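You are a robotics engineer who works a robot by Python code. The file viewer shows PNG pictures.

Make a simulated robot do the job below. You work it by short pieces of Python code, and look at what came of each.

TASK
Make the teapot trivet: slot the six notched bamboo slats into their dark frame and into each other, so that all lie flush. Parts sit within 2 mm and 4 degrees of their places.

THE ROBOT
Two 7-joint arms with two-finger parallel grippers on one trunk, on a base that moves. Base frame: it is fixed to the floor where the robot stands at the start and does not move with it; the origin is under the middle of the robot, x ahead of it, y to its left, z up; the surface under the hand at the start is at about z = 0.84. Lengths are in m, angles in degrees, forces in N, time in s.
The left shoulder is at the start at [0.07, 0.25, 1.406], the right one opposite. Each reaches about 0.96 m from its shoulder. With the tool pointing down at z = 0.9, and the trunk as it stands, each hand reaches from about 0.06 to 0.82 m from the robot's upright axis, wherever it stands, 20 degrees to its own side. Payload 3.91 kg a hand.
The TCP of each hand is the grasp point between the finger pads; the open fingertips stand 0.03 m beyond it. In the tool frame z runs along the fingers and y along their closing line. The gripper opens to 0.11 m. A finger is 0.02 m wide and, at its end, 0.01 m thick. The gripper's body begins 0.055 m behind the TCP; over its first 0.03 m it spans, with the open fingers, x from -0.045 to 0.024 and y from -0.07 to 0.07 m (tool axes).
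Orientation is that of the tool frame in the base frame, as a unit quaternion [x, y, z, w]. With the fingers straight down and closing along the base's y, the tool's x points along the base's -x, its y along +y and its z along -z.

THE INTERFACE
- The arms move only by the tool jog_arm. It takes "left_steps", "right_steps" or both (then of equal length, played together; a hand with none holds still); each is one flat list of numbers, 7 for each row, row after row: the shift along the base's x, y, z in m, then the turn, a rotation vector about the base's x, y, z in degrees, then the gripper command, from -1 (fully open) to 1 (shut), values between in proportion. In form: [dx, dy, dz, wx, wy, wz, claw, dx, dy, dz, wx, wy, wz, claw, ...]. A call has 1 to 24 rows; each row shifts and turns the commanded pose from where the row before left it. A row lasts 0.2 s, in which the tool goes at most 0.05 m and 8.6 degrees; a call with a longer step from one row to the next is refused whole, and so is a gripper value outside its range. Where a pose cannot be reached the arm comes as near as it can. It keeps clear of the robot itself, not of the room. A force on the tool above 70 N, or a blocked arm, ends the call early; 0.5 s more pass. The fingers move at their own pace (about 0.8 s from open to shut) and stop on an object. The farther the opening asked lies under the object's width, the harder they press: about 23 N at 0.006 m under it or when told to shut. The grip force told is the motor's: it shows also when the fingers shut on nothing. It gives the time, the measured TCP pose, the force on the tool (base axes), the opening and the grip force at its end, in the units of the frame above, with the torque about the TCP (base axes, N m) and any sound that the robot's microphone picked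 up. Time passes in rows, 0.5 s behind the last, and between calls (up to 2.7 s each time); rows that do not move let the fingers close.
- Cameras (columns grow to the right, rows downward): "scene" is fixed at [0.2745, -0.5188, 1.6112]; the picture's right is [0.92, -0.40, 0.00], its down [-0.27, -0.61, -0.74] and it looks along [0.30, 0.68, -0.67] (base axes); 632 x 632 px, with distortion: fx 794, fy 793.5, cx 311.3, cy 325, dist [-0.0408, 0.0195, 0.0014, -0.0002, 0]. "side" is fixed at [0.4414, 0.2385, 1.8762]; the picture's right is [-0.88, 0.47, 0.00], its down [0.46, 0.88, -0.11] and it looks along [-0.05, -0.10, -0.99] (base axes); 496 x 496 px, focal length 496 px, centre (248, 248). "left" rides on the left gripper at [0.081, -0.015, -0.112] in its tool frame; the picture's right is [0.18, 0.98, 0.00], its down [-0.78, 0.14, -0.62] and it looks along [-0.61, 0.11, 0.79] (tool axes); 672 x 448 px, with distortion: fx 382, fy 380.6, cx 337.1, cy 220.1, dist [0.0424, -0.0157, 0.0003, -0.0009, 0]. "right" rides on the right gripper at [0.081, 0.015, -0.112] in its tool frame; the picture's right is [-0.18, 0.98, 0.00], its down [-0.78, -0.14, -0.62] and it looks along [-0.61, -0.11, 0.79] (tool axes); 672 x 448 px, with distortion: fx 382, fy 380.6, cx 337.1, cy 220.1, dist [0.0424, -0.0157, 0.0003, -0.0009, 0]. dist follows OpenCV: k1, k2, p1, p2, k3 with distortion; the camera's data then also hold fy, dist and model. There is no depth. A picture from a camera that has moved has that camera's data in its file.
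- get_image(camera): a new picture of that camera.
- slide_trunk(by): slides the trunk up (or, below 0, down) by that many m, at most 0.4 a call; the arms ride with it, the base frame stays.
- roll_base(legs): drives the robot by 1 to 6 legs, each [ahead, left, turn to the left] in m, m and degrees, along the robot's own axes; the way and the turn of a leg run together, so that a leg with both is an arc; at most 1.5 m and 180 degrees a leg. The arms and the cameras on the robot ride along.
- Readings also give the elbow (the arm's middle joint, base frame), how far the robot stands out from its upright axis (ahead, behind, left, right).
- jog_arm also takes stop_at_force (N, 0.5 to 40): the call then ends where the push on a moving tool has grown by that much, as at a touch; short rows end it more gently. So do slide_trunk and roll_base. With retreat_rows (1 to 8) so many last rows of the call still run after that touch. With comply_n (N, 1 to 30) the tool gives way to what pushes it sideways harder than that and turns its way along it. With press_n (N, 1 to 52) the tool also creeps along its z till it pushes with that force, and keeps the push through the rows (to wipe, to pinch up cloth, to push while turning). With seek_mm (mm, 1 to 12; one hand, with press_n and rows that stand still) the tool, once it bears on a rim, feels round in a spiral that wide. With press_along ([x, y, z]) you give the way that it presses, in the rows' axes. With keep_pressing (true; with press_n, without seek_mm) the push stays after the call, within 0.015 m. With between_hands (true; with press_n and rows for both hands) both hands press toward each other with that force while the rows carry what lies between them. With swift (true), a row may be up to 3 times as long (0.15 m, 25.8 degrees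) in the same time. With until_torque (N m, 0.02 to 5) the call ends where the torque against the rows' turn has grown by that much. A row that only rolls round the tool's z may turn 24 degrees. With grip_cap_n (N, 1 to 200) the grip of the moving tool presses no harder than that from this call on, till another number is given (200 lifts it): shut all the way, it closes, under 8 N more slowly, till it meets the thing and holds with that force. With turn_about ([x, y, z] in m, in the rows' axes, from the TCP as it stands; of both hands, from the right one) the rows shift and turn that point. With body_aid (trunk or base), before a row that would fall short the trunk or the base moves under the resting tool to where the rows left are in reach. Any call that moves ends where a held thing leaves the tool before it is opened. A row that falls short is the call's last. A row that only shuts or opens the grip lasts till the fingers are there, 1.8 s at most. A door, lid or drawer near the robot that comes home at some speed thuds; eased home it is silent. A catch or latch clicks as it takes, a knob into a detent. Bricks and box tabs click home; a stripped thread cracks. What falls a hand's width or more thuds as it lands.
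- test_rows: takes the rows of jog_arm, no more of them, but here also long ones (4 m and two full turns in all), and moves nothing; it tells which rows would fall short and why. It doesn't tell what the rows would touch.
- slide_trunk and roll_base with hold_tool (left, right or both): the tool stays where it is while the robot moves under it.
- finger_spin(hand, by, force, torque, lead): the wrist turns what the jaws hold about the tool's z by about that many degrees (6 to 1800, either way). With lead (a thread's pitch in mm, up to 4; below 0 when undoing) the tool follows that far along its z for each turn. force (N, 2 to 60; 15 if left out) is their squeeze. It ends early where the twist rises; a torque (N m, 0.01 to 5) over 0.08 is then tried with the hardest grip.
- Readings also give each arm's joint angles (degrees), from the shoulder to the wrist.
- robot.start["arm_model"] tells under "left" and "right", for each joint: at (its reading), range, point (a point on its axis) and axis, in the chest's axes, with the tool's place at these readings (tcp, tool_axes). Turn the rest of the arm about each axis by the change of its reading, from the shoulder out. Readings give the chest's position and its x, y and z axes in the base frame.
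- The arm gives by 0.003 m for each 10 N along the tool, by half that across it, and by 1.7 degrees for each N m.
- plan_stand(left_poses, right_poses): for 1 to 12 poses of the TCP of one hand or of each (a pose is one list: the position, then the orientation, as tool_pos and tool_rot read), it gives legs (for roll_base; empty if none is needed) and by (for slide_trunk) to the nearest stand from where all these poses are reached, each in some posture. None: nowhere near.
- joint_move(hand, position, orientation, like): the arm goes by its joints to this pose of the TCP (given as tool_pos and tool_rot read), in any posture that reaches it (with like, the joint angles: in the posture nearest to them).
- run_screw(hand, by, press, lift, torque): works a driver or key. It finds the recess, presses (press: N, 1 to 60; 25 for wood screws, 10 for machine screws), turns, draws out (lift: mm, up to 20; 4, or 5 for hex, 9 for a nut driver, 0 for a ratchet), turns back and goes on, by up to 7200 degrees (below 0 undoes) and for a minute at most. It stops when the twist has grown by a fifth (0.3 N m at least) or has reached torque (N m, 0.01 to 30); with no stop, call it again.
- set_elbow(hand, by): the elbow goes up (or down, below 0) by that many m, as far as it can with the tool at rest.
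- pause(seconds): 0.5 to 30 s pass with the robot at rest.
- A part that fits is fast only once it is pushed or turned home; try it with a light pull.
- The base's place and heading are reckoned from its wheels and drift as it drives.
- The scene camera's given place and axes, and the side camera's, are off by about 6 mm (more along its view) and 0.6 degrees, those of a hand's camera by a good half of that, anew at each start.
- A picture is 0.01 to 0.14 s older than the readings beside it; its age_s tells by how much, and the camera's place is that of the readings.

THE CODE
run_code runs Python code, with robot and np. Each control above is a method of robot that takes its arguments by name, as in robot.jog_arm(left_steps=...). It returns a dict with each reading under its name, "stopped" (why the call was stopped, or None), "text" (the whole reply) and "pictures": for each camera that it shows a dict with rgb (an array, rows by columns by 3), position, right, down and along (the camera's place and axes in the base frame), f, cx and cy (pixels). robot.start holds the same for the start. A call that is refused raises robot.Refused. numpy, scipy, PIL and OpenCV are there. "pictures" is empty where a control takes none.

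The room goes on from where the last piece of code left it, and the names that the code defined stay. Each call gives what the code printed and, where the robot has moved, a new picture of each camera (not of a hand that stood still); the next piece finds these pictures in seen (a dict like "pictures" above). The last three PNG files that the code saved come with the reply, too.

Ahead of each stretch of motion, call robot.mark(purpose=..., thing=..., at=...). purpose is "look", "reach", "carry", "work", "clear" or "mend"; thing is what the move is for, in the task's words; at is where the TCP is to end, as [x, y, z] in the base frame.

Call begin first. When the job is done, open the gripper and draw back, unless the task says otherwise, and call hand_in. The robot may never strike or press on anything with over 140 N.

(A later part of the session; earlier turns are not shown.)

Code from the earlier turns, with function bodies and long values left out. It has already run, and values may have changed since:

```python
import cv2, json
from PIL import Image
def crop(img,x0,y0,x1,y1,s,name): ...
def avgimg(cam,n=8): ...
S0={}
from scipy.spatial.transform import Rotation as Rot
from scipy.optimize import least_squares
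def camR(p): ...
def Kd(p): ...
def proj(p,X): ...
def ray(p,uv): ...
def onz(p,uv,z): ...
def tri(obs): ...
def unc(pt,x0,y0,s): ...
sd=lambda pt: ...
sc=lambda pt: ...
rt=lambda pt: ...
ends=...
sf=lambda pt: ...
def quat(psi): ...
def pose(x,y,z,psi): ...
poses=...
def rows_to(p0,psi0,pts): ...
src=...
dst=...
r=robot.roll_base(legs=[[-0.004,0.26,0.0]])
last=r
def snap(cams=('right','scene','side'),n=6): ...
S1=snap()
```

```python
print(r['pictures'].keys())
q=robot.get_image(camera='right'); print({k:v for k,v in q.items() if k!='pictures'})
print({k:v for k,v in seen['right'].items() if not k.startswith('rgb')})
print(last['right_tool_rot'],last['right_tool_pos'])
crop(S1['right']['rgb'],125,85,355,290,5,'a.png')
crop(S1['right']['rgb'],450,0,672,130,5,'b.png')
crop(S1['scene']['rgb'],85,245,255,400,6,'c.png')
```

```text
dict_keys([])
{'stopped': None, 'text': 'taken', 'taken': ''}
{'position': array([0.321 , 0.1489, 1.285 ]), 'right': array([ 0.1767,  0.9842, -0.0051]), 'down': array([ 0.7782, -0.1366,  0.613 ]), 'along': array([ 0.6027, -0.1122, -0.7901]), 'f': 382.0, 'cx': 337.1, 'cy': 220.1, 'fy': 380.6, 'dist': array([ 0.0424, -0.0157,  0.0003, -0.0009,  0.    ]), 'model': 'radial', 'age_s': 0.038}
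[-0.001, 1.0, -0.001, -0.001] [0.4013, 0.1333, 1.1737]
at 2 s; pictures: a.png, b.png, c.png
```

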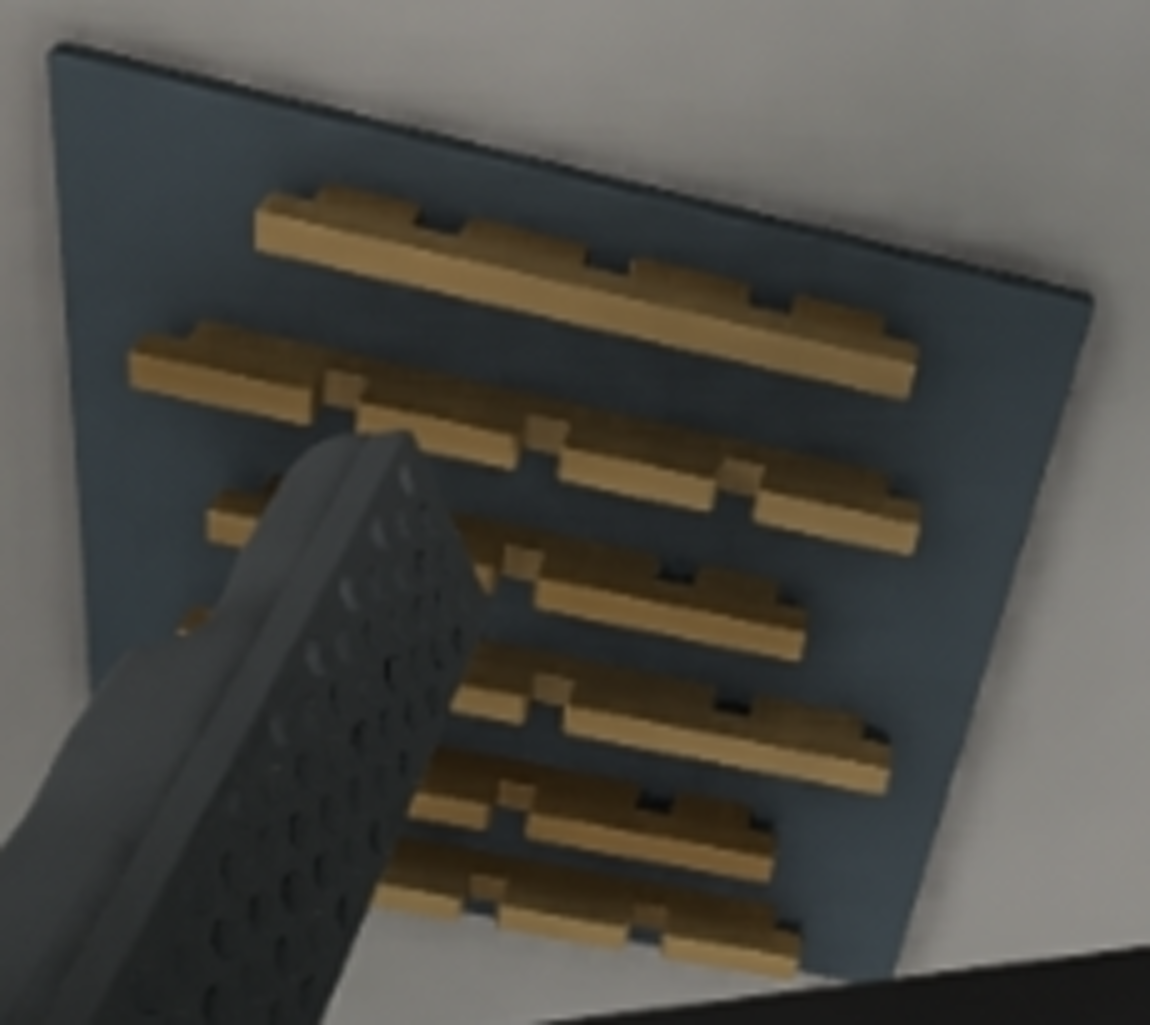

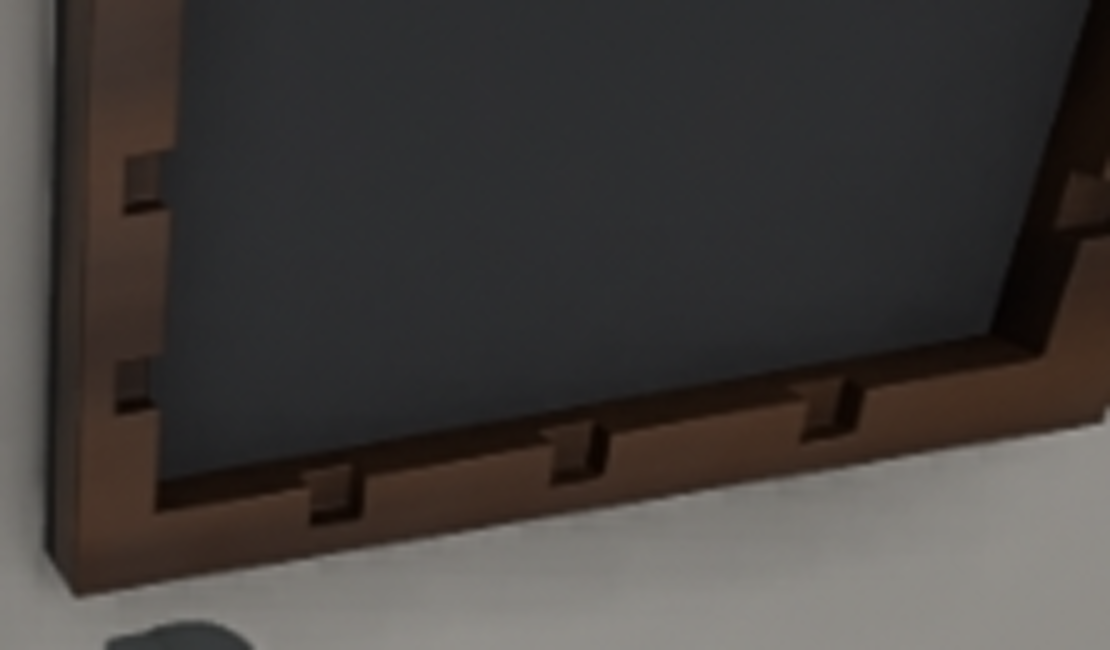

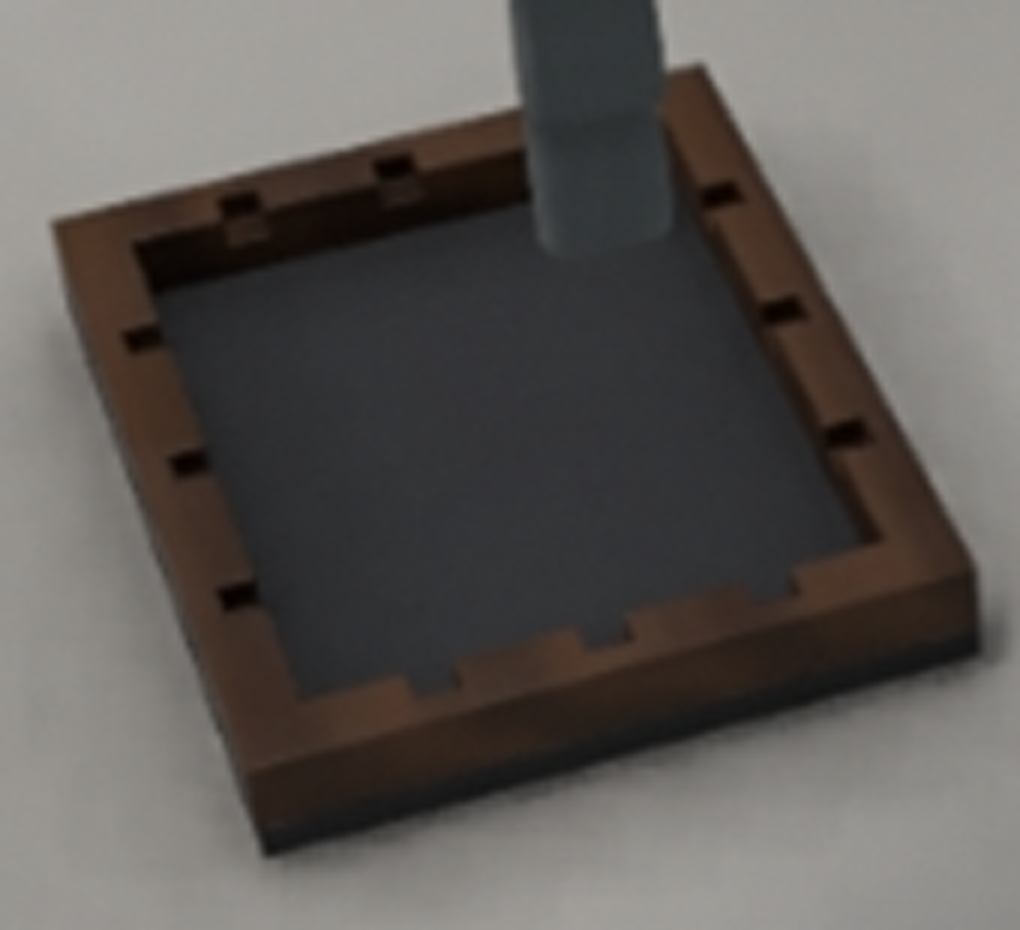

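```python
src_code = r'''
from scipy.ndimage import map_coordinates, gaussian_filter1d
D2R=np.pi/180
PV={};PM={};PS={}
def addp(n,v,s):
    PV[n]=float(v);PM[n]=float(v);PS[n]=float(s)
def add6(n,st,sr,v=(0,)*6):
    st=np.broadcast_to(st,3);sr=np.broadcast_to(sr,3)
    for i in range(3): addp(f'{n}.t{i}',v[i],st[i]); addp(f'{n}.r{i}',v[3+i],sr[i]*D2R)
def g6(V,n): return np.array([V[f'{n}.t{i}'] for i in range(3)]),np.array([V[f'{n}.r{i}'] for i in range(3)])
def rv(r): return cv2.Rodrigues(np.asarray(r,float))[0]
def eul(r): return rv([0,0,r[2]])@rv([0,r[1],0])@rv([r[0],0,0])
UP={'L1':[-1,0,1],'L3':[-1,0,1],'L2':[0],'S2':[0],'S3':[0],'S1':[]}
def slat_model(V,k):
    L=V['Ll'] if k[0]=='L' else V['Ls']; p=V['pl'] if k[0]=='L' else V['ps']
    W,H,N,T,th,nd=V['W'],V['H'],V['Nw'],V['T'],V['th'],V['nd']; w=W/2
    E=[];B=[]
    xs=[-L/2]+[v for i in UP[k] for v in (i*p-N/2,i*p+N/2)]+[L/2]
    for a,b in zip(xs[::2],xs[1::2]):
        c=[(a,-w,0),(b,-w,0),(b,w,0),(a,w,0)]
        for i in range(4): E.append((c[i],c[(i+1)%4],'top'))
        B.append(((a,-w,-nd),(b,w,0)))
    dn=[i for i in (-1,0,1) if i not in UP[k]]
    xb=[-L/2+T]+[v for i in dn for v in (i*p-N/2,i*p+N/2)]+[L/2-T]
    for a,b in zip(xb[::2],xb[1::2]):
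        B.append(((a,-w,-H),(b,w,-nd)))
        for s in (-w,w):
            E.append(((a,s,-H),(b,s,-H),'low'))
            E.append(((a,s,-H),(a,s,-nd),'low'));E.append(((b,s,-H),(b,s,-nd),'low'))
    for s in (-w,w):
        for e in (-1,1):
            E.append(((e*L/2,s,-th),(e*(L/2-T),s,-th),'low'));E.append(((e*L/2,s,-th),(e*L/2,s,0),'low'))
        for i in dn: E.append(((i*p-N/2,s,-nd),(i*p+N/2,s,-nd),'low'))
        for i in UP[k]: E.append(((i*p-N/2,s,-nd),(i*p+N/2,s,-nd),'gen'))
    for e in (-1,1): E.append(((e*L/2,-w,-th),(e*L/2,w,-th),'low'))
    return E,B
def frame_model(V):
    A,Bb,a,b,pw,pd,pv,fh,bh=[V[k] for k in 'fA fB fa fb pw pd pv fh bh'.split()]
    E=[];B=[]
    c=[(-A/2,-Bb/2),(A/2,-Bb/2),(A/2,Bb/2),(-A/2,Bb/2)]
    for i in range(4):
        E.append((c[i]+(0,),c[(i+1)%4]+(0,),'gen'));E.append((c[i]+(-fh-bh,),c[(i+1)%4]+(-fh-bh,),'gen'))
    B.append(((-A/2,-Bb/2,-fh-bh),(A/2,Bb/2,-fh)))
    for ax in (0,1):
        hi,ho,hl,hL,p=((a/2,A/2,b/2,Bb/2,V['pl']) if ax==0 else (b/2,Bb/2,a/2,A/2,V['ps']))
        for s in (-1,1):
            f=(lambda n,t,z:(s*n,t,z)) if ax==0 else (lambda n,t,z:(t,s*n,z))
            def box(p0,p1): B.append((np.minimum(p0,p1),np.maximum(p0,p1)))
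            ts=[-hl]+[v for i in (-1,0,1) for v in (i*p-pw/2,i*p+pw/2)]+[hl]
            for t0,t1 in zip(ts[::2],ts[1::2]):
                E.append((f(hi,t0,0),f(hi,t1,0),'gen')); box(f(hi,t0,-pv),f(ho,t1,0))
            E.append((f(hi,-hl,-fh),f(hi,hl,-fh),'gen'))
            box(f(hi,-hL,-fh),f(ho,hL,-pv)); box(f(hi+pd,-hL,-pv),f(ho,hL,0)); box(f(hi,hl,-pv),f(ho,hL,0)); box(f(hi,-hl,-pv),f(ho,-hL,0))
            for i in (-1,0,1):
                t0,t1=i*p-pw/2,i*p+pw/2
                E+= [(f(hi,t0,0),f(hi+pd,t0,0),'pk'),(f(hi,t1,0),f(hi+pd,t1,0),'pk'),(f(hi+pd,t0,0),f(hi+pd,t1,0),'pk'),(f(hi,t0,-pv),f(hi,t1,-pv),'pk')]
    return E,B
def mat_model(V):
    a,b=V['mA']/2,V['mB']/2; c=[(-a,-b),(a,-b),(a,b),(-a,b)]
    return [(c[i]+(0,),c[(i+1)%4]+(0,),'matT') for i in range(4)]+[(c[i]+(-V['mh'],),c[(i+1)%4]+(-V['mh'],),'matB') for i in range(4)],[((-a,-b,-V['mh']),(a,b,0))]
DIMS='Ll Ls pl ps W H Nw T th nd fA fB fa fb pw pd pv fh bh mA mB mh'.split()
_mc={}
def model(V,o):
    k=o.split('@')[0]; key=(k,)+tuple(V[d] for d in DIMS)
    if key not in _mc:
        if len(_mc)>3000:_mc.clear()
        E,B=frame_model(V) if k=='F' else mat_model(V) if k=='M' else slat_model(V,k)
        _mc[key]=(np.array([e[0] for e in E],float),np.array([e[1] for e in E],float),[e[2] for e in E],np.array(B,float))
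    return _mc[key]
def toolpose(V,vw,raw=False):
    p=vw['hand']; Rt=camR(p).T@RCT; t=p['position']-Rt@PCT
    if raw: return Rt,t
    dt,dr=g6(V,vw['tp']); return rv(dr)@Rt,t+dt
def objpose(V,o,vw=None):
    t,r=g6(V,o); R=eul(r)
    if o.endswith('@m'): t=t+[0,0,V['M.t2']+V['H']]
    if '@h' in o:
        Rt,tt=toolpose(V,vw); Rt=Rt@np.diag([-1.,1,-1]); return Rt@R,tt+Rt@t
    return R,t
def campose(V,vw):
    p=vw['pic']; q={k:p[k] for k in ('f','cx','cy','fy','dist') if k in p}
    dt,dr=g6(V,vw['cam'])
    if vw['cam']=='right':
        Rt,t=toolpose(V,vw); R=rv(dr)@RCT@Rt.T; pos=t+Rt@(PCT+dt)
    else: R=rv(dr)@camR(p); pos=p['position']+dt
    s=1+V[vw['cam']+'.f']; q['fy']=q.get('fy',q['f'])*s; q['f']=q['f']*s
    q['cx']+=V[vw['cam']+'.cx'];q['cy']+=V[vw['cam']+'.cy']
    q.update(position=pos,right=R[0],down=R[1],along=R[2]); return q
def occluded(X,C,R,t,B,eps=2e-4):
    x=(X-t)@R; c=(C-t)@R; d=c-x; d=np.where(abs(d)<1e-12,1e-12,d)
    t0=(B[None,:,0]+eps-x[:,None])/d[:,None]; t1=(B[None,:,1]-eps-x[:,None])/d[:,None]
    a=np.minimum(t0,t1).max(2); b=np.maximum(t0,t1).min(2)
    return ((b>a)&(b>0)&(a<1)).any(1)
def samples(V,vw,step=3,marg=1.5):
    cam=campose(V,vw); out=[]; Hh,Ww=vw['pic']['rgb'].shape[:2]
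    for o in vw['objs']:
        P0,P1,ty,_=model(V,o); R,t=objpose(V,o,vw); A=P0@R.T+t; Bp=P1@R.T+t
        ei=[];tt=[]
        for i in range(len(A)):
            Y=(np.array([A[i],Bp[i]])-cam['position'])@camR(cam).T
            if Y[:,2].min()<0.02: continue
            l=min(np.linalg.norm(Y[0,:2]/Y[0,2]-Y[1,:2]/Y[1,2])*cam['f'],900)
            if l<2*marg+0.5: continue
            n=max(1,int((l-2*marg)/(step if l>40 else step/2))); ts=(marg+(np.arange(n)+.5)/n*(l-2*marg))/l
            ei+=[i]*n; tt+=list(ts)
        if not ei: continue
        ei=np.array(ei);tt=np.array(tt); X=A[ei]+(Bp-A)[ei]*tt[:,None]
        uv=proj(cam,X); d=proj(cam,X+(Bp-A)[ei]*1e-3)-uv; d/=np.linalg.norm(d,axis=1)[:,None]; nr=np.c_[-d[:,1],d[:,0]]
        Y=(X-cam['position'])@camR(cam).T
        ok=(uv[:,0]>4)&(uv[:,0]<Ww-5)&(uv[:,1]>4)&(uv[:,1]<Hh-5)&(np.hypot(Y[:,0],Y[:,1])<1.2*Y[:,2])
        for o2 in vw['objs']:
            R2,t2=objpose(V,o2,vw); ok&=~occluded(X,cam['position'],R2,t2,model(V,o2)[3])
        if vw.get('mask') is not None:
            ok&=vw['mask'][np.clip(uv[:,1],0,Hh-1).astype(int),np.clip(uv[:,0],0,Ww-1).astype(int)]==0
        tys=np.array(ty)[ei]
        if o=='M':
            for i in range(4):
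                if ok[ei==i+4].any(): ok[ei==i]=False
        out.append(dict(o=o,ei=ei[ok],tt=tt[ok],uv=uv[ok],n=nr[ok],ty=tys[ok]))
    return out
def detect(V,vw,rad=3.):
    img=vw['pic'].get('rgbf',vw['pic']['rgb']).astype(np.float32); ss=np.arange(-rad-3,rad+3.01,.25); res=[]
    for s in samples(V,vw):
        if len(s['ei'])==0: continue
        uv,n=s['uv'],s['n']; tg=np.c_[n[:,1],-n[:,0]]; pr=0
        for w in (-.7,0,.7):
            q=uv[:,None]+n[:,None]*ss[None,:,None]+tg[:,None]*w
            pr=pr+cv2.remap(img,q[...,0].astype(np.float32),q[...,1].astype(np.float32),cv2.INTER_CUBIC,borderMode=cv2.BORDER_REPLICATE)/3
        g=gaussian_filter1d(pr,2.4,axis=1,order=1)*4
        m=np.linalg.norm(g,axis=2)/1.7
        top=s['ty']=='top'; m[top]=np.maximum(-(g[top,:,0]*.6+g[top,:,1]*.4),0)
        low=s['ty']=='low'; m[low]=abs(g[low,:,0]-g[low,:,2])*.7
        mm=m*np.exp(-.5*(ss/(rad*1.2))**2); pk=(m>=np.roll(m,1,1))&(m>=np.roll(m,-1,1))&(abs(ss)<=rad)
        j=np.argmax(mm*pk,1); j=np.clip(j,1,len(ss)-2); i=np.arange(len(j))
        a,b,c=m[i,j-1],m[i,j],m[i,j+1]; off=ss[j]+.25*.5*(a-c)/np.minimum(a-2*b+c,-1e-6)
        ok=pk[i,j]&(b>np.where(top,6,2.5))
        if vw.get('far'): ok&=~low; ok&=~((s['ty']=='gen')&(s['o'][0] in 'LS'))
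        if vw['cam']=='side': ok&=s['ty']!='pk'
        d={k:(v[ok] if k!='o' else v) for k,v in s.items()}
        d['obs']=(uv+n*off[:,None])[ok]; d['pol']=np.sign(g[i,j].sum(1))[ok]; d['w']=np.clip(b[ok]/12,.25,1)*np.where(low[ok],.5,1)
        if ok.any(): res.append(d)
    vw['det']=res
def vres(V,vw,split=False):
    cam=campose(V,vw); out=[]
    for d in vw['det']:
        P0,P1,_,_=model(V,d['o']); R,t=objpose(V,d['o'],vw)
        X=(P0[d['ei']]+(P1-P0)[d['ei']]*d['tt'][:,None])@R.T+t
        out.append(((proj(cam,X)-d['obs'])*d['n']).sum(1)-V[vw['cam']+'.b']*d['pol'])
    return out if split else (np.concatenate(out) if out else np.zeros(0))
def vdeps(vw):
    pre=set([vw['cam'],vw.get('tp'),'M']+list(vw['objs']))
    return [n for n in PV if n in DIMS or n.rsplit('.',1)[0] in pre]
COV={}
def solve(views,free=None,iters=4,sig=.5,c=.5):
    names=sorted(set(n for v in views for n in vdeps(v) if PS[n]>0 and (free is None or free(n)))); ix={n:i for i,n in enumerate(names)}
    S=np.array([PS[n] for n in names])
    for it in range(iters):
        Hs=np.eye(len(names)); g=np.array([(PV[n]-PM[n])/PS[n] for n in names])
        for vw in views:
            r0=vres(PV,vw)
            if len(r0)==0: continue
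            w=np.concatenate([d['w'] for d in vw['det']])*vw.get('wt',1)/sig/np.sqrt(1+(r0/c)**2)/np.sqrt(1+(r0/(3*c))**2)
            dn=[n for n in vdeps(vw) if n in ix]; J=np.zeros((len(r0),len(dn)))
            for j,n in enumerate(dn):
                v=PV[n]; PV[n]=v+1e-6; J[:,j]=(vres(PV,vw)-r0)/1e-6*PS[n]; PV[n]=v
            J*=w[:,None]; ii=[ix[n] for n in dn]; Hs[np.ix_(ii,ii)]+=J.T@J; g[ii]+=J.T@(r0*w)
        dx=-np.linalg.solve(Hs,g)*S
        for n,d in zip(names,dx): PV[n]+=d
    for n,s in zip(names,np.sqrt(np.diag(np.linalg.inv(Hs)))*S): COV[n]=s
def fit(views,rads=(3,2,1.5),free=None,iters=2,quiet=False):
    for rd in rads:
        for v in views: detect(PV,v,rd)
        solve(views,free,iters,c=max(.4,rd/4))
    if not quiet: print([(v['name'],len(vres(PV,v)),round(float(np.median(abs(vres(PV,v)))*1.48),2)) for v in views])
def overlay(vw,box,s,name,gam=.75,obs=False):
    x0,y0,x1,y1=box; im=cv2.resize(vw['pic']['rgb'][y0:y1,x0:x1],None,fx=s,fy=s,interpolation=cv2.INTER_CUBIC)
    im=(255*(im/255.)**gam).astype(np.uint8)
    for d in samples(PV,vw,step=2,marg=.3):
        for u in d['uv']: cv2.circle(im,tuple(int(round(a*8)) for a in (u-[x0,y0]+.5)*s-.5),8,(0,255,0),-1,cv2.LINE_AA,3)
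    if obs:
        for d in vw['det']:
            for u in d['obs']: cv2.circle(im,tuple(int(round(a*8)) for a in (u-[x0,y0]+.5)*s-.5),8,(255,0,0),-1,cv2.LINE_AA,3)
    Image.fromarray(im).save(name)
def show(*ns):
    for n in ns:
        t,r=g6(PV,n); print(n,np.round(t*1000,2),np.round(r/D2R,2),'+-',[round(COV.get(f'{n}.t{i}',0)*1000,2).__float__() for i in range(3)])
def dims(): print({d:round(float(PV[d])*1000,2) for d in DIMS})
'''
open('ba.py','w').write(src_code); exec(src_code)
# nominal camera in the tool frame
for S in (S0,S1):
    Rt=Rot.from_quat(S['rot']).as_matrix(); print(camR(S['right'])@Rt,(S['right']['position']-S['pos'])@Rt)
```

```text
[[-0.1772  0.9842  0.0002]
 [-0.7751 -0.1394 -0.6163]
 [-0.6065 -0.1094  0.7875]] [ 0.0817  0.0137 -0.1118]
[[-0.1787  0.9839  0.0027]
 [-0.7767 -0.1394 -0.6143]
 [-0.604  -0.1119  0.7891]] [ 0.0805  0.0155 -0.1112]
at 2 s; pictures: none, as the robot has not moved
```

```python
a_,b_=10.25*D2R,38.0*D2R
al=np.array([-np.sin(b_)*np.cos(a_),-np.sin(b_)*np.sin(a_),np.cos(b_)]); ri=np.array([-np.sin(a_),np.cos(a_),0])
RCT=np.array([ri,np.cross(al,ri),al]); PCT=np.array([0.0812,0.0147,-0.1118])
print(RCT)
for n,v,s in [('Ll',.196,.003),('Ls',.156,.003),('pl',.05,.001),('ps',.04,.001),('W',.011,.002),('H',.02,.003),('Nw',.011,.002),('T',.011,.003),('th',.008,.003),('nd',.01,.002),
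              ('fA',.17,.001),('fB',.21,.001),('fa',.136,.003),('fb',.176,.003),('pw',.0115,.002),('pd',.01,.002),('pv',.008,.003),('fh',.02,.003),('bh',.008,.003),('mA',.247,.01),('mB',.257,.01),('mh',.004,.002)]: addp(n,v,s)
for c,st,sr in [('scene',.006,.6),('side',.006,.6),('right',.003,.35)]:
    add6(c,st,sr); addp(c+'.f',0,.002); addp(c+'.b',0,.3); addp(c+'.cx',-.25,.4); addp(c+'.cy',-.25,.4)
add6('F',.02,(0,0,3),(0.43,0.355,0.867,0,0,0))
add6('M',.02,(0,0,3),(0.600,-0.062,0.844,0,0,65.1*D2R)); PS['M.t2']=.004
for k,(a,b) in ends.items():
    c=(onz(S0['side'],sd(a),0.864)[0]+onz(S0['side'],sd(b),0.864)[0])/2
    add6(k+'@m',(.02,.02,0),(0,0,2),(c[0],c[1],0,0,0,65.15*D2R))
allm=['F','M']+[k+'@m' for k in ends]
def polymask(shape,polys,dil=4):
    m=np.zeros(shape[:2],np.uint8)
    for p in polys: cv2.fillPoly(m,[np.array(p,np.int32)],1)
    return cv2.dilate(m,np.ones((2*dil+1,2*dil+1),np.uint8))
BODY=[(0,448),(0,420),(38,380),(60,330),(80,302),(300,281),(580,245),(620,238),(672,300),(672,448)]
openmask=polymask((448,672),[BODY,[(95,300),(150,213),(187,174),(208,170),(224,205),(186,300)],[(470,128),(495,124),(520,155),(542,157),(612,242),(515,258),(470,170)]])
add6('tp0',(.003,.003,.001),(.1,.1,.3)); add6('tp1',.0004,.06)
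V_side=dict(name='side0',cam='side',pic=S0['side'],objs=allm,far=True)
V_scene=dict(name='scene1',cam='scene',pic=S1['scene'],objs=allm,far=True,mask=polymask((632,632),[[(165,220),(195,220),(198,288),(173,290)]]))
V_r0=dict(name='r0',cam='right',pic=S0['right'],hand=S0['right'],tp='tp0',objs=allm,mask=openmask)
V_r1=dict(name='r1',cam='right',pic=S1['right'],hand=S1['right'],tp='tp1',objs=allm,mask=openmask)
# initial alignment from hand-picked points
r1=lambda pt:unc(pt,125,85,5); r1f=lambda pt:unc(pt,450,0,5); scf=lambda pt:unc(pt,85,245,6)
def Mp(i,j): return ('M',lambda V:(i*V['mA']/2,j*V['mB']/2,0))
def Fp(i,j): return ('F',lambda V:(i*V['fA']/2,j*V['fB']/2,0))
def Fi(i,j): return ('F',lambda V:(i*V['fa']/2,j*V['fb']/2,0))
def Sp(k,i): return (k+'@m',lambda V:(i*V['Ll' if k[0]=='L' else 'Ls']/2,0,0))
obs=[(V_side,Mp(-1,1),sd((945,80))),(V_side,Mp(-1,-1),sd((93,120))),(V_side,Mp(1,-1),sd((100,937))),(V_side,Mp(1,1),sd((972,893))),
(V_scene,Mp(-1,1),sc((48,778))),(V_scene,Mp(-1,-1),sc((1025,803))),(V_scene,Mp(1,-1),sc((888,93))),
(V_r0,Mp(-1,1),rt((277,47))),(V_r0,Mp(-1,-1),rt((32,947))),(V_r0,Mp(1,1),rt((1298,330))),(V_r1,Mp(-1,1),r1((50,52))),(V_r1,Mp(1,1),r1((1092,303))),
(V_side,Fp(-1,-1),sf((617,75))),(V_side,Fp(1,-1),sf((95,355))),(V_side,Fp(1,1),sf((440,1022))),(V_side,Fp(-1,1),sf((968,735))),
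(V_side,Fi(-1,-1),sf((597,155))),(V_side,Fi(1,-1),sf((175,380))),(V_side,Fi(1,1),sf((462,938))),
(V_scene,Fp(-1,-1),scf((250,772))),(V_scene,Fp(1,-1),scf((975,566))),(V_scene,Fp(1,1),scf((702,63))),(V_scene,Fp(-1,1),scf((52,221))),
(V_r1,Fp(1,-1),r1f((76,598))),(V_r1,Fi(1,-1),r1f((157,512))),(V_r1,Fi(1,1),r1f((1043,353))),
(V_scene,Sp('S1',-1),sc((131,561))),(V_r0,Sp('S1',-1),rt((488,241))),(V_scene,Sp('S1',1),sc((145,125))),(V_r0,Sp('S1',1),rt((1131,411))),
(V_scene,Sp('L3',-1),sc((933,688))),(V_r0,Sp('L3',-1),rt((117,945))),(V_scene,Sp('L3',1),sc((836,123))),(V_r0,Sp('L3',1),rt((757,1078))),(V_r1,Sp('S1',-1),r1((256,229))),(V_r1,Sp('S1',1),r1((912,382)))]
for k,(a,b) in ends.items(): obs+=[(V_side,Sp(k,-1),sd(a)),(V_side,Sp(k,1),sd(b))]
def ptfit(obs,free=None):
    names=[n for n in PV if PS[n]>0 and (free is None or free(n))]
    def f(x):
        V=dict(PV); V.update({n:PM[n]+v*PS[n] for n,v in zip(names,x)}); o=[]
        for vw,(ob,fn),uv in obs:
            R,t=objpose(V,ob,vw); o+=list((proj(campose(V,vw),R@np.array(fn(V))+t)[0]-uv)/.5)
        return np.r_[o,x]
    s=least_squares(f,[(PV[n]-PM[n])/PS[n] for n in names]); PV.update({n:PM[n]+v*PS[n] for n,v in zip(names,s.x)})
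    print('rms px',np.std(s.fun[:2*len(obs)])*.5)
ptfit(obs)
VIEWS=[V_side,V_scene,V_r0,V_r1]
import time; t=time.time(); fit(VIEWS,(2,1.5,1.2)); print(time.time()-t)
dims(); show('scene','side','right','tp0','tp1',*allm); print({n:round(PV[n],4) for n in PV if n.split('.')[-1] in('f','b','cx','cy')})
overlay(V_r1,(125,85,355,290),5,'a.png'); overlay(V_r1,(450,0,672,130),5,'b.png'); overlay(V_scene,(85,245,255,400),6,'c.png')
```

```text
[[-0.1779  0.984   0.    ]
 [-0.7754 -0.1402 -0.6157]
 [-0.6058 -0.1096  0.788 ]]
rms px 0.1500883251525857
[('side0', 969, 0.16), ('scene1', 1325, 0.13), ('r0', 1137, 0.14), ('r1', 1296, 0.14)]
1.5391600131988525
{'Ll': 194.02, 'Ls': 154.8, 'pl': 49.79, 'ps': 39.82, 'W': 10.12, 'H': 21.55, 'Nw': 10.94, 'T': 9.4, 'th': 10.12, 'nd': 11.28, 'fA': 170.96, 'fB': 210.4, 'fa': 137.72, 'fb': 177.15, 'pw': 11.03, 'pd': 9.37, 'pv': 8.87, 'fh': 17.95, 'bh': 9.92, 'mA': 248.37, 'mB': 258.39, 'mh': 7.38}
scene [-1.15  2.    1.97] [-0.35 -0.33  0.49] +- [3.23, 3.02, 2.65]
side [ 1.5   2.86 -3.72] [ 0.2   0.04 -0.02] +- [3.17, 2.97, 3.1]
right [ 0.54 -2.65  1.24] [-0.03  0.12 -0.15] +- [2.39, 2.37, 2.13]
tp0 [1.89 2.5  0.87] [-0.03  0.02  0.12] +- [1.06, 0.92, 0.53]
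tp1 [-0.04 -0.09 -0.16] [ 0.01 -0.01 -0.01] +- [0.4, 0.4, 0.37]
F [433.9  360.04 868.89] [ 0.    0.   -0.08] +- [2.72, 2.56, 2.39]
M [602.97 -54.25 846.87] [ 0.    0.   65.04] +- [2.56, 2.58, 2.41]
S1@m [507.23  -3.04   0.  ] [ 0.    0.   65.05] +- [2.46, 2.46, 0.0]
L1@m [544.36 -30.86   0.  ] [ 0.    0.   65.04] +- [2.49, 2.5, 0.0]
S2@m [581.58 -50.81   0.  ] [ 0.    0.   65.01] +- [2.53, 2.55, 0.0]
L2@m [624.56 -57.74   0.  ] [ 0.    0.   65.06] +- [2.58, 2.61, 0.0]
S3@m [661.03 -81.8    0.  ] [ 0.    0.   65.06] +- [2.63, 2.68, 0.0]
L3@m [ 695.27 -103.73    0.  ] [ 0.    0.   65.08] +- [2.68, 2.74, 0.0]
{'scene.f': np.float64(0.001), 'scene.b': np.float64(0.0755), 'scene.cx': np.float64(-0.2801), 'scene.cy': np.float64(-0.1983), 'side.f': np.float64(0.0003), 'side.b': np.float64(0.0519), 'side.cx': np.float64(-0.2169), 'side.cy': np.float64(-0.2754), 'right.f': np.float64(-0.0008), 'right.b': np.float64(0.0047), 'right.cx': np.float64(-0.4848), 'right.cy': np.float64(-0.1503)}
at 2 s; pictures: a.png, b.png, c.png
```

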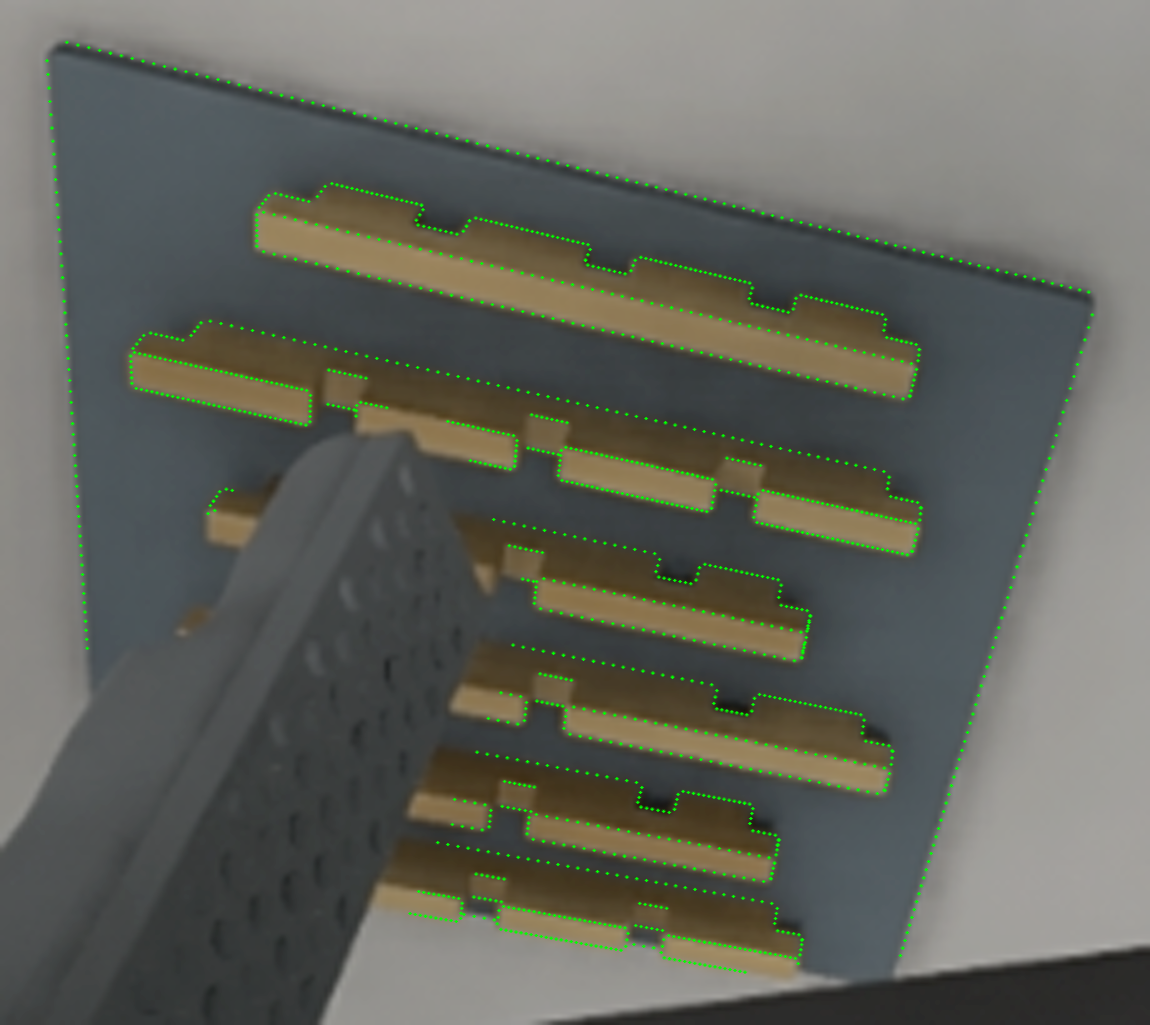

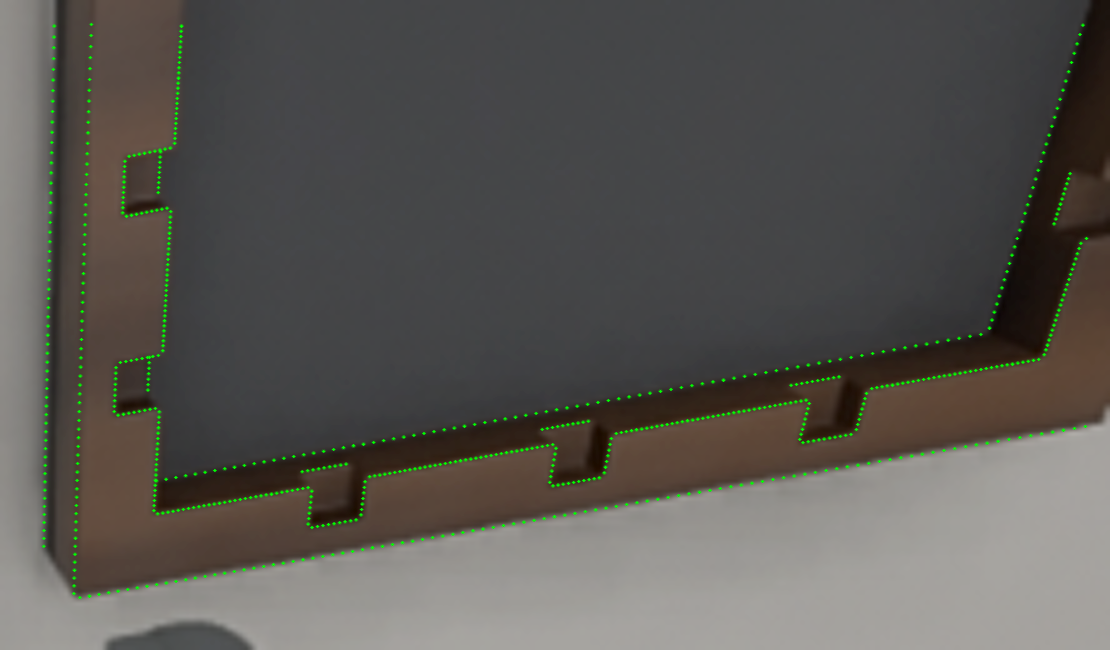

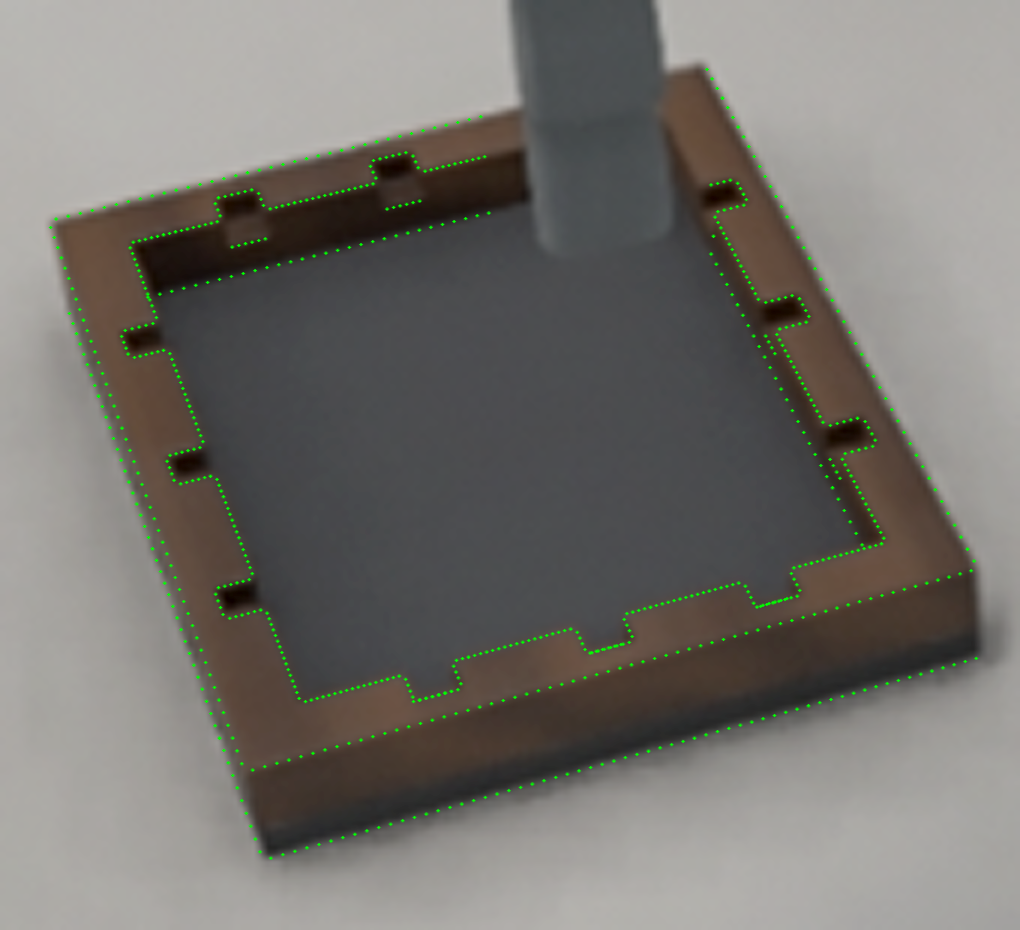

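```python
def claw(gap): return 1-2*gap/0.11
def profile(n,ramp=2.0):
    t=np.arange(n)+.5; v=np.minimum(1,np.minimum(t,n-t)/ramp); return np.r_[0,np.cumsum(v)]/v.sum()
def line_rows(d,rot=(0,0,0),c0=None,c1=None,vmax=.045,wmax=8.,nmin=1):
    d=np.array(d,float);rot=np.array(rot,float);n=nmin
    while True:
        s=profile(n);m=np.diff(s).max()
        if m*np.linalg.norm(d)<=vmax and m*np.linalg.norm(rot)<=wmax:break
        n+=1
    c1=c0 if c1 is None else c1
    return [list(d*ds)+list(rot*ds)+[c0+(c1-c0)*min(1,se*1.3)] for ds,se in zip(np.diff(s),s[1:])]
LOG=[]
def jog(rows,**kw):
    global last
    last=robot.jog_arm(right_steps=[float(v) for r_ in rows for v in r_],**kw)
    tot=np.array(rows)[:,:6].sum(0); LOG.append((tot,kw,{k:v for k,v in last.items() if k!='pictures'}))
    print('stopped:',last['stopped'],'|',' ; '.join(l for l in last['text'].split('\n') if not l.startswith(('left','trunk','stands','chest','robot x','right_elbow'))))
    return last
def yaw_of(R): 
    e=Rot.from_matrix(R@np.diag([-1.,1,-1])).as_euler('xyz',degrees=True); return e
def rot_to(R,psi): return (Rot.from_quat(quat(psi))*Rot.from_matrix(R).inv()).as_rotvec(degrees=True)
Rt,tt=toolpose(PV,V_r1,raw=True); print(tt,yaw_of(Rt))
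tgt=np.array([PV['L1@m.t0'],PV['L1@m.t1'],0.935])
OPEN=claw(0.030)
robot.mark(purpose="reach",thing="first outer long slat",at=[float(tgt[0]),float(tgt[1]),0.882])
rows=line_rows(tgt-tt,rot_to(Rt,65.05),-1,OPEN); print(len(rows))
jog(rows)
S2=snap()
Rt,tt=toolpose(PV,dict(hand=S2['right']),raw=True); print(tgt,tt,yaw_of(Rt))
print(last['pictures'].keys())
crop(S2['right']['rgb'],0,0,672,300,2,'a.png')
```

```text
[0.4017 0.1338 1.1729] [-0.25    0.2411  0.0711]
11
stopped: None | clock: 5.6 ; right_tool_pos: [0.5446, -0.0314, 0.9355] ; right_tool_rot: [-0.537, 0.844, 0.003, 0.0] ; right_force: [0.0, 0.3, -0.8] ; right_ft_torque: [-0.02, -0.01, 0.02] ; right_finger_gap: 0.0302 ; right_gripper_force: 0.1 ; right_joint angles: [82.7, 44.7, -123.7, 95.1, 79.4, -51.9, -9.3] ; right joints allow a turn about the tool's z of: [180.0, -160.0]
[ 0.5444 -0.0309  0.935 ] [ 0.5437 -0.0333  0.9371] [ 0.348  -0.0059 64.9287]
dict_keys([])
at 6 s; pictures: scene, right, side, a.png
```

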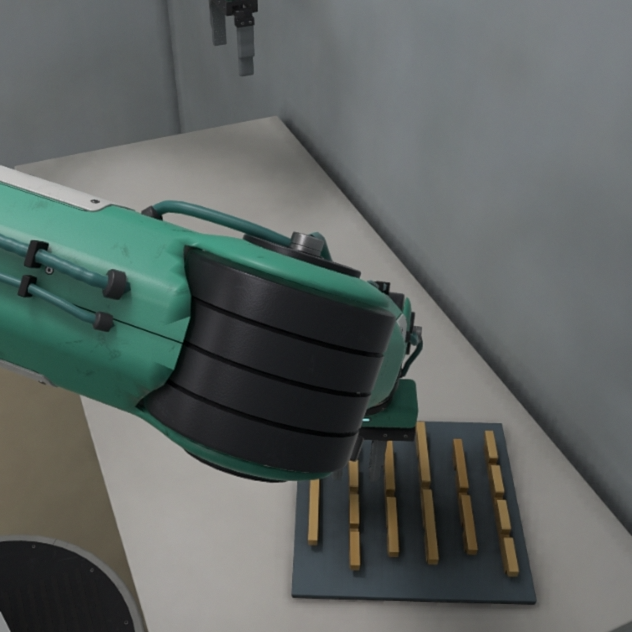

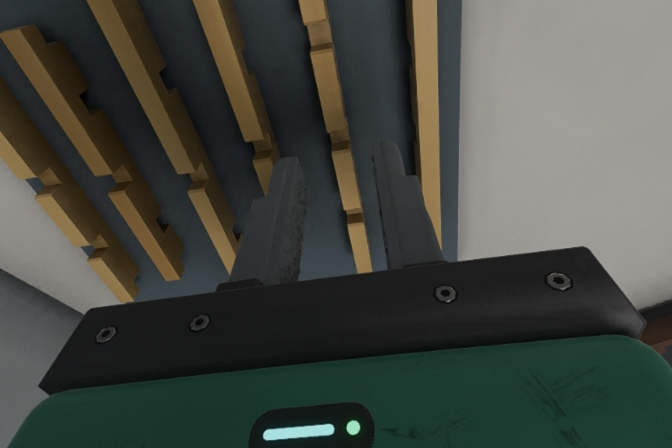

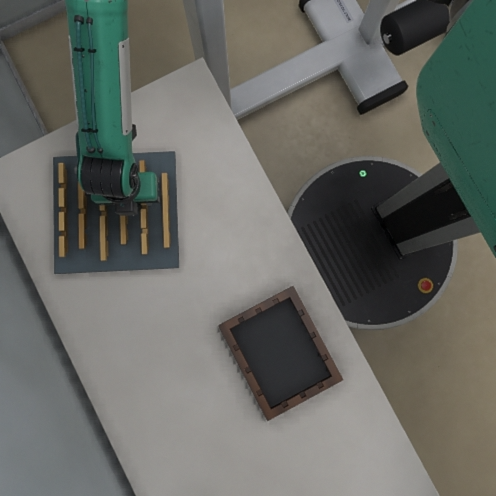

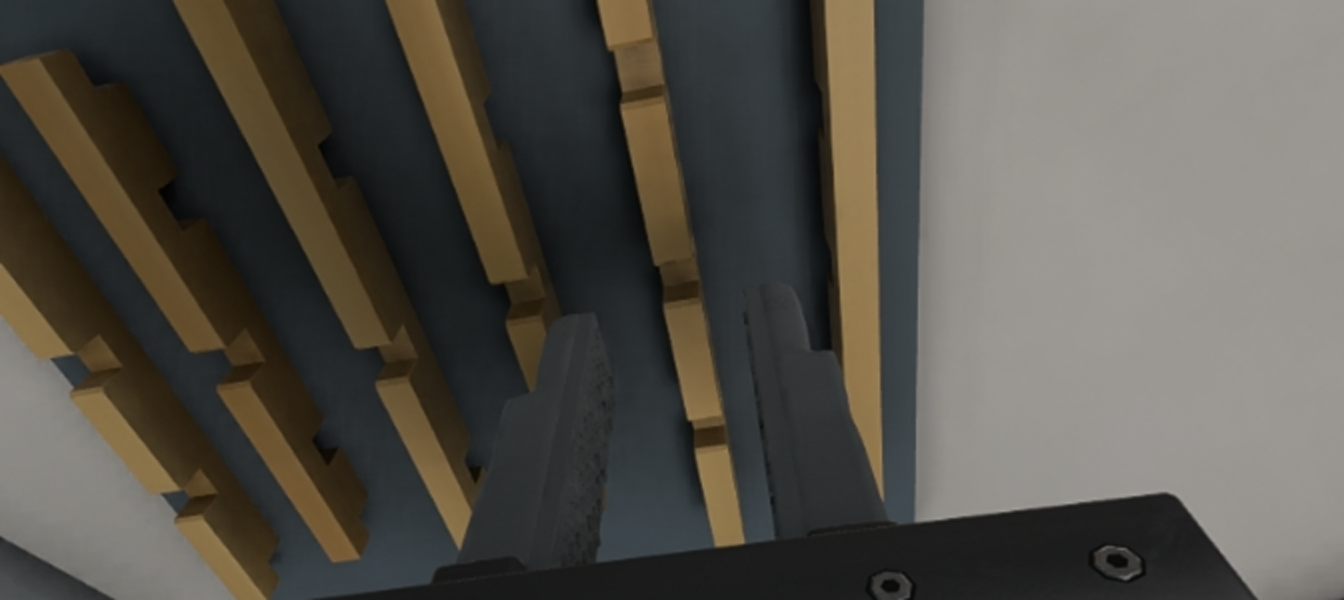

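```python
mask30=polymask((448,672),[BODY,[(215,292),(230,279),(252,200),(266,197),(277,158),(298,155),(308,190),(300,283)],[(370,143),(395,140),(406,174),(419,175),(446,262),(388,272)]])
NV=[2]
def addview(S,objs,mask,st=.0008,sr=.15):
    n=NV[0];NV[0]+=1; add6(f'tp{n}',st,sr)
    v=dict(name=f'r{n}',cam='right',pic=S['right'],hand=S['right'],tp=f'tp{n}',objs=list(objs),mask=mask,S=S,wt=.7); return v
for i in range(3): PS[f'tp1.t{i}']=.0008; PS[f'tp1.r{i}']=.15*D2R
V_r2=addview(S2,allm,mask30)
overlay(V_r2,(0,0,672,300),2,'a.png')
crop(S2['right']['rgb'],240,0,440,290,5,'b.png')
im=np.array(Image.open('b.png')); Image.fromarray((255*(im/255.)**.6).astype(np.uint8)).save('b.png')
```

```text
at 6 s; pictures: a.png, b.png
```

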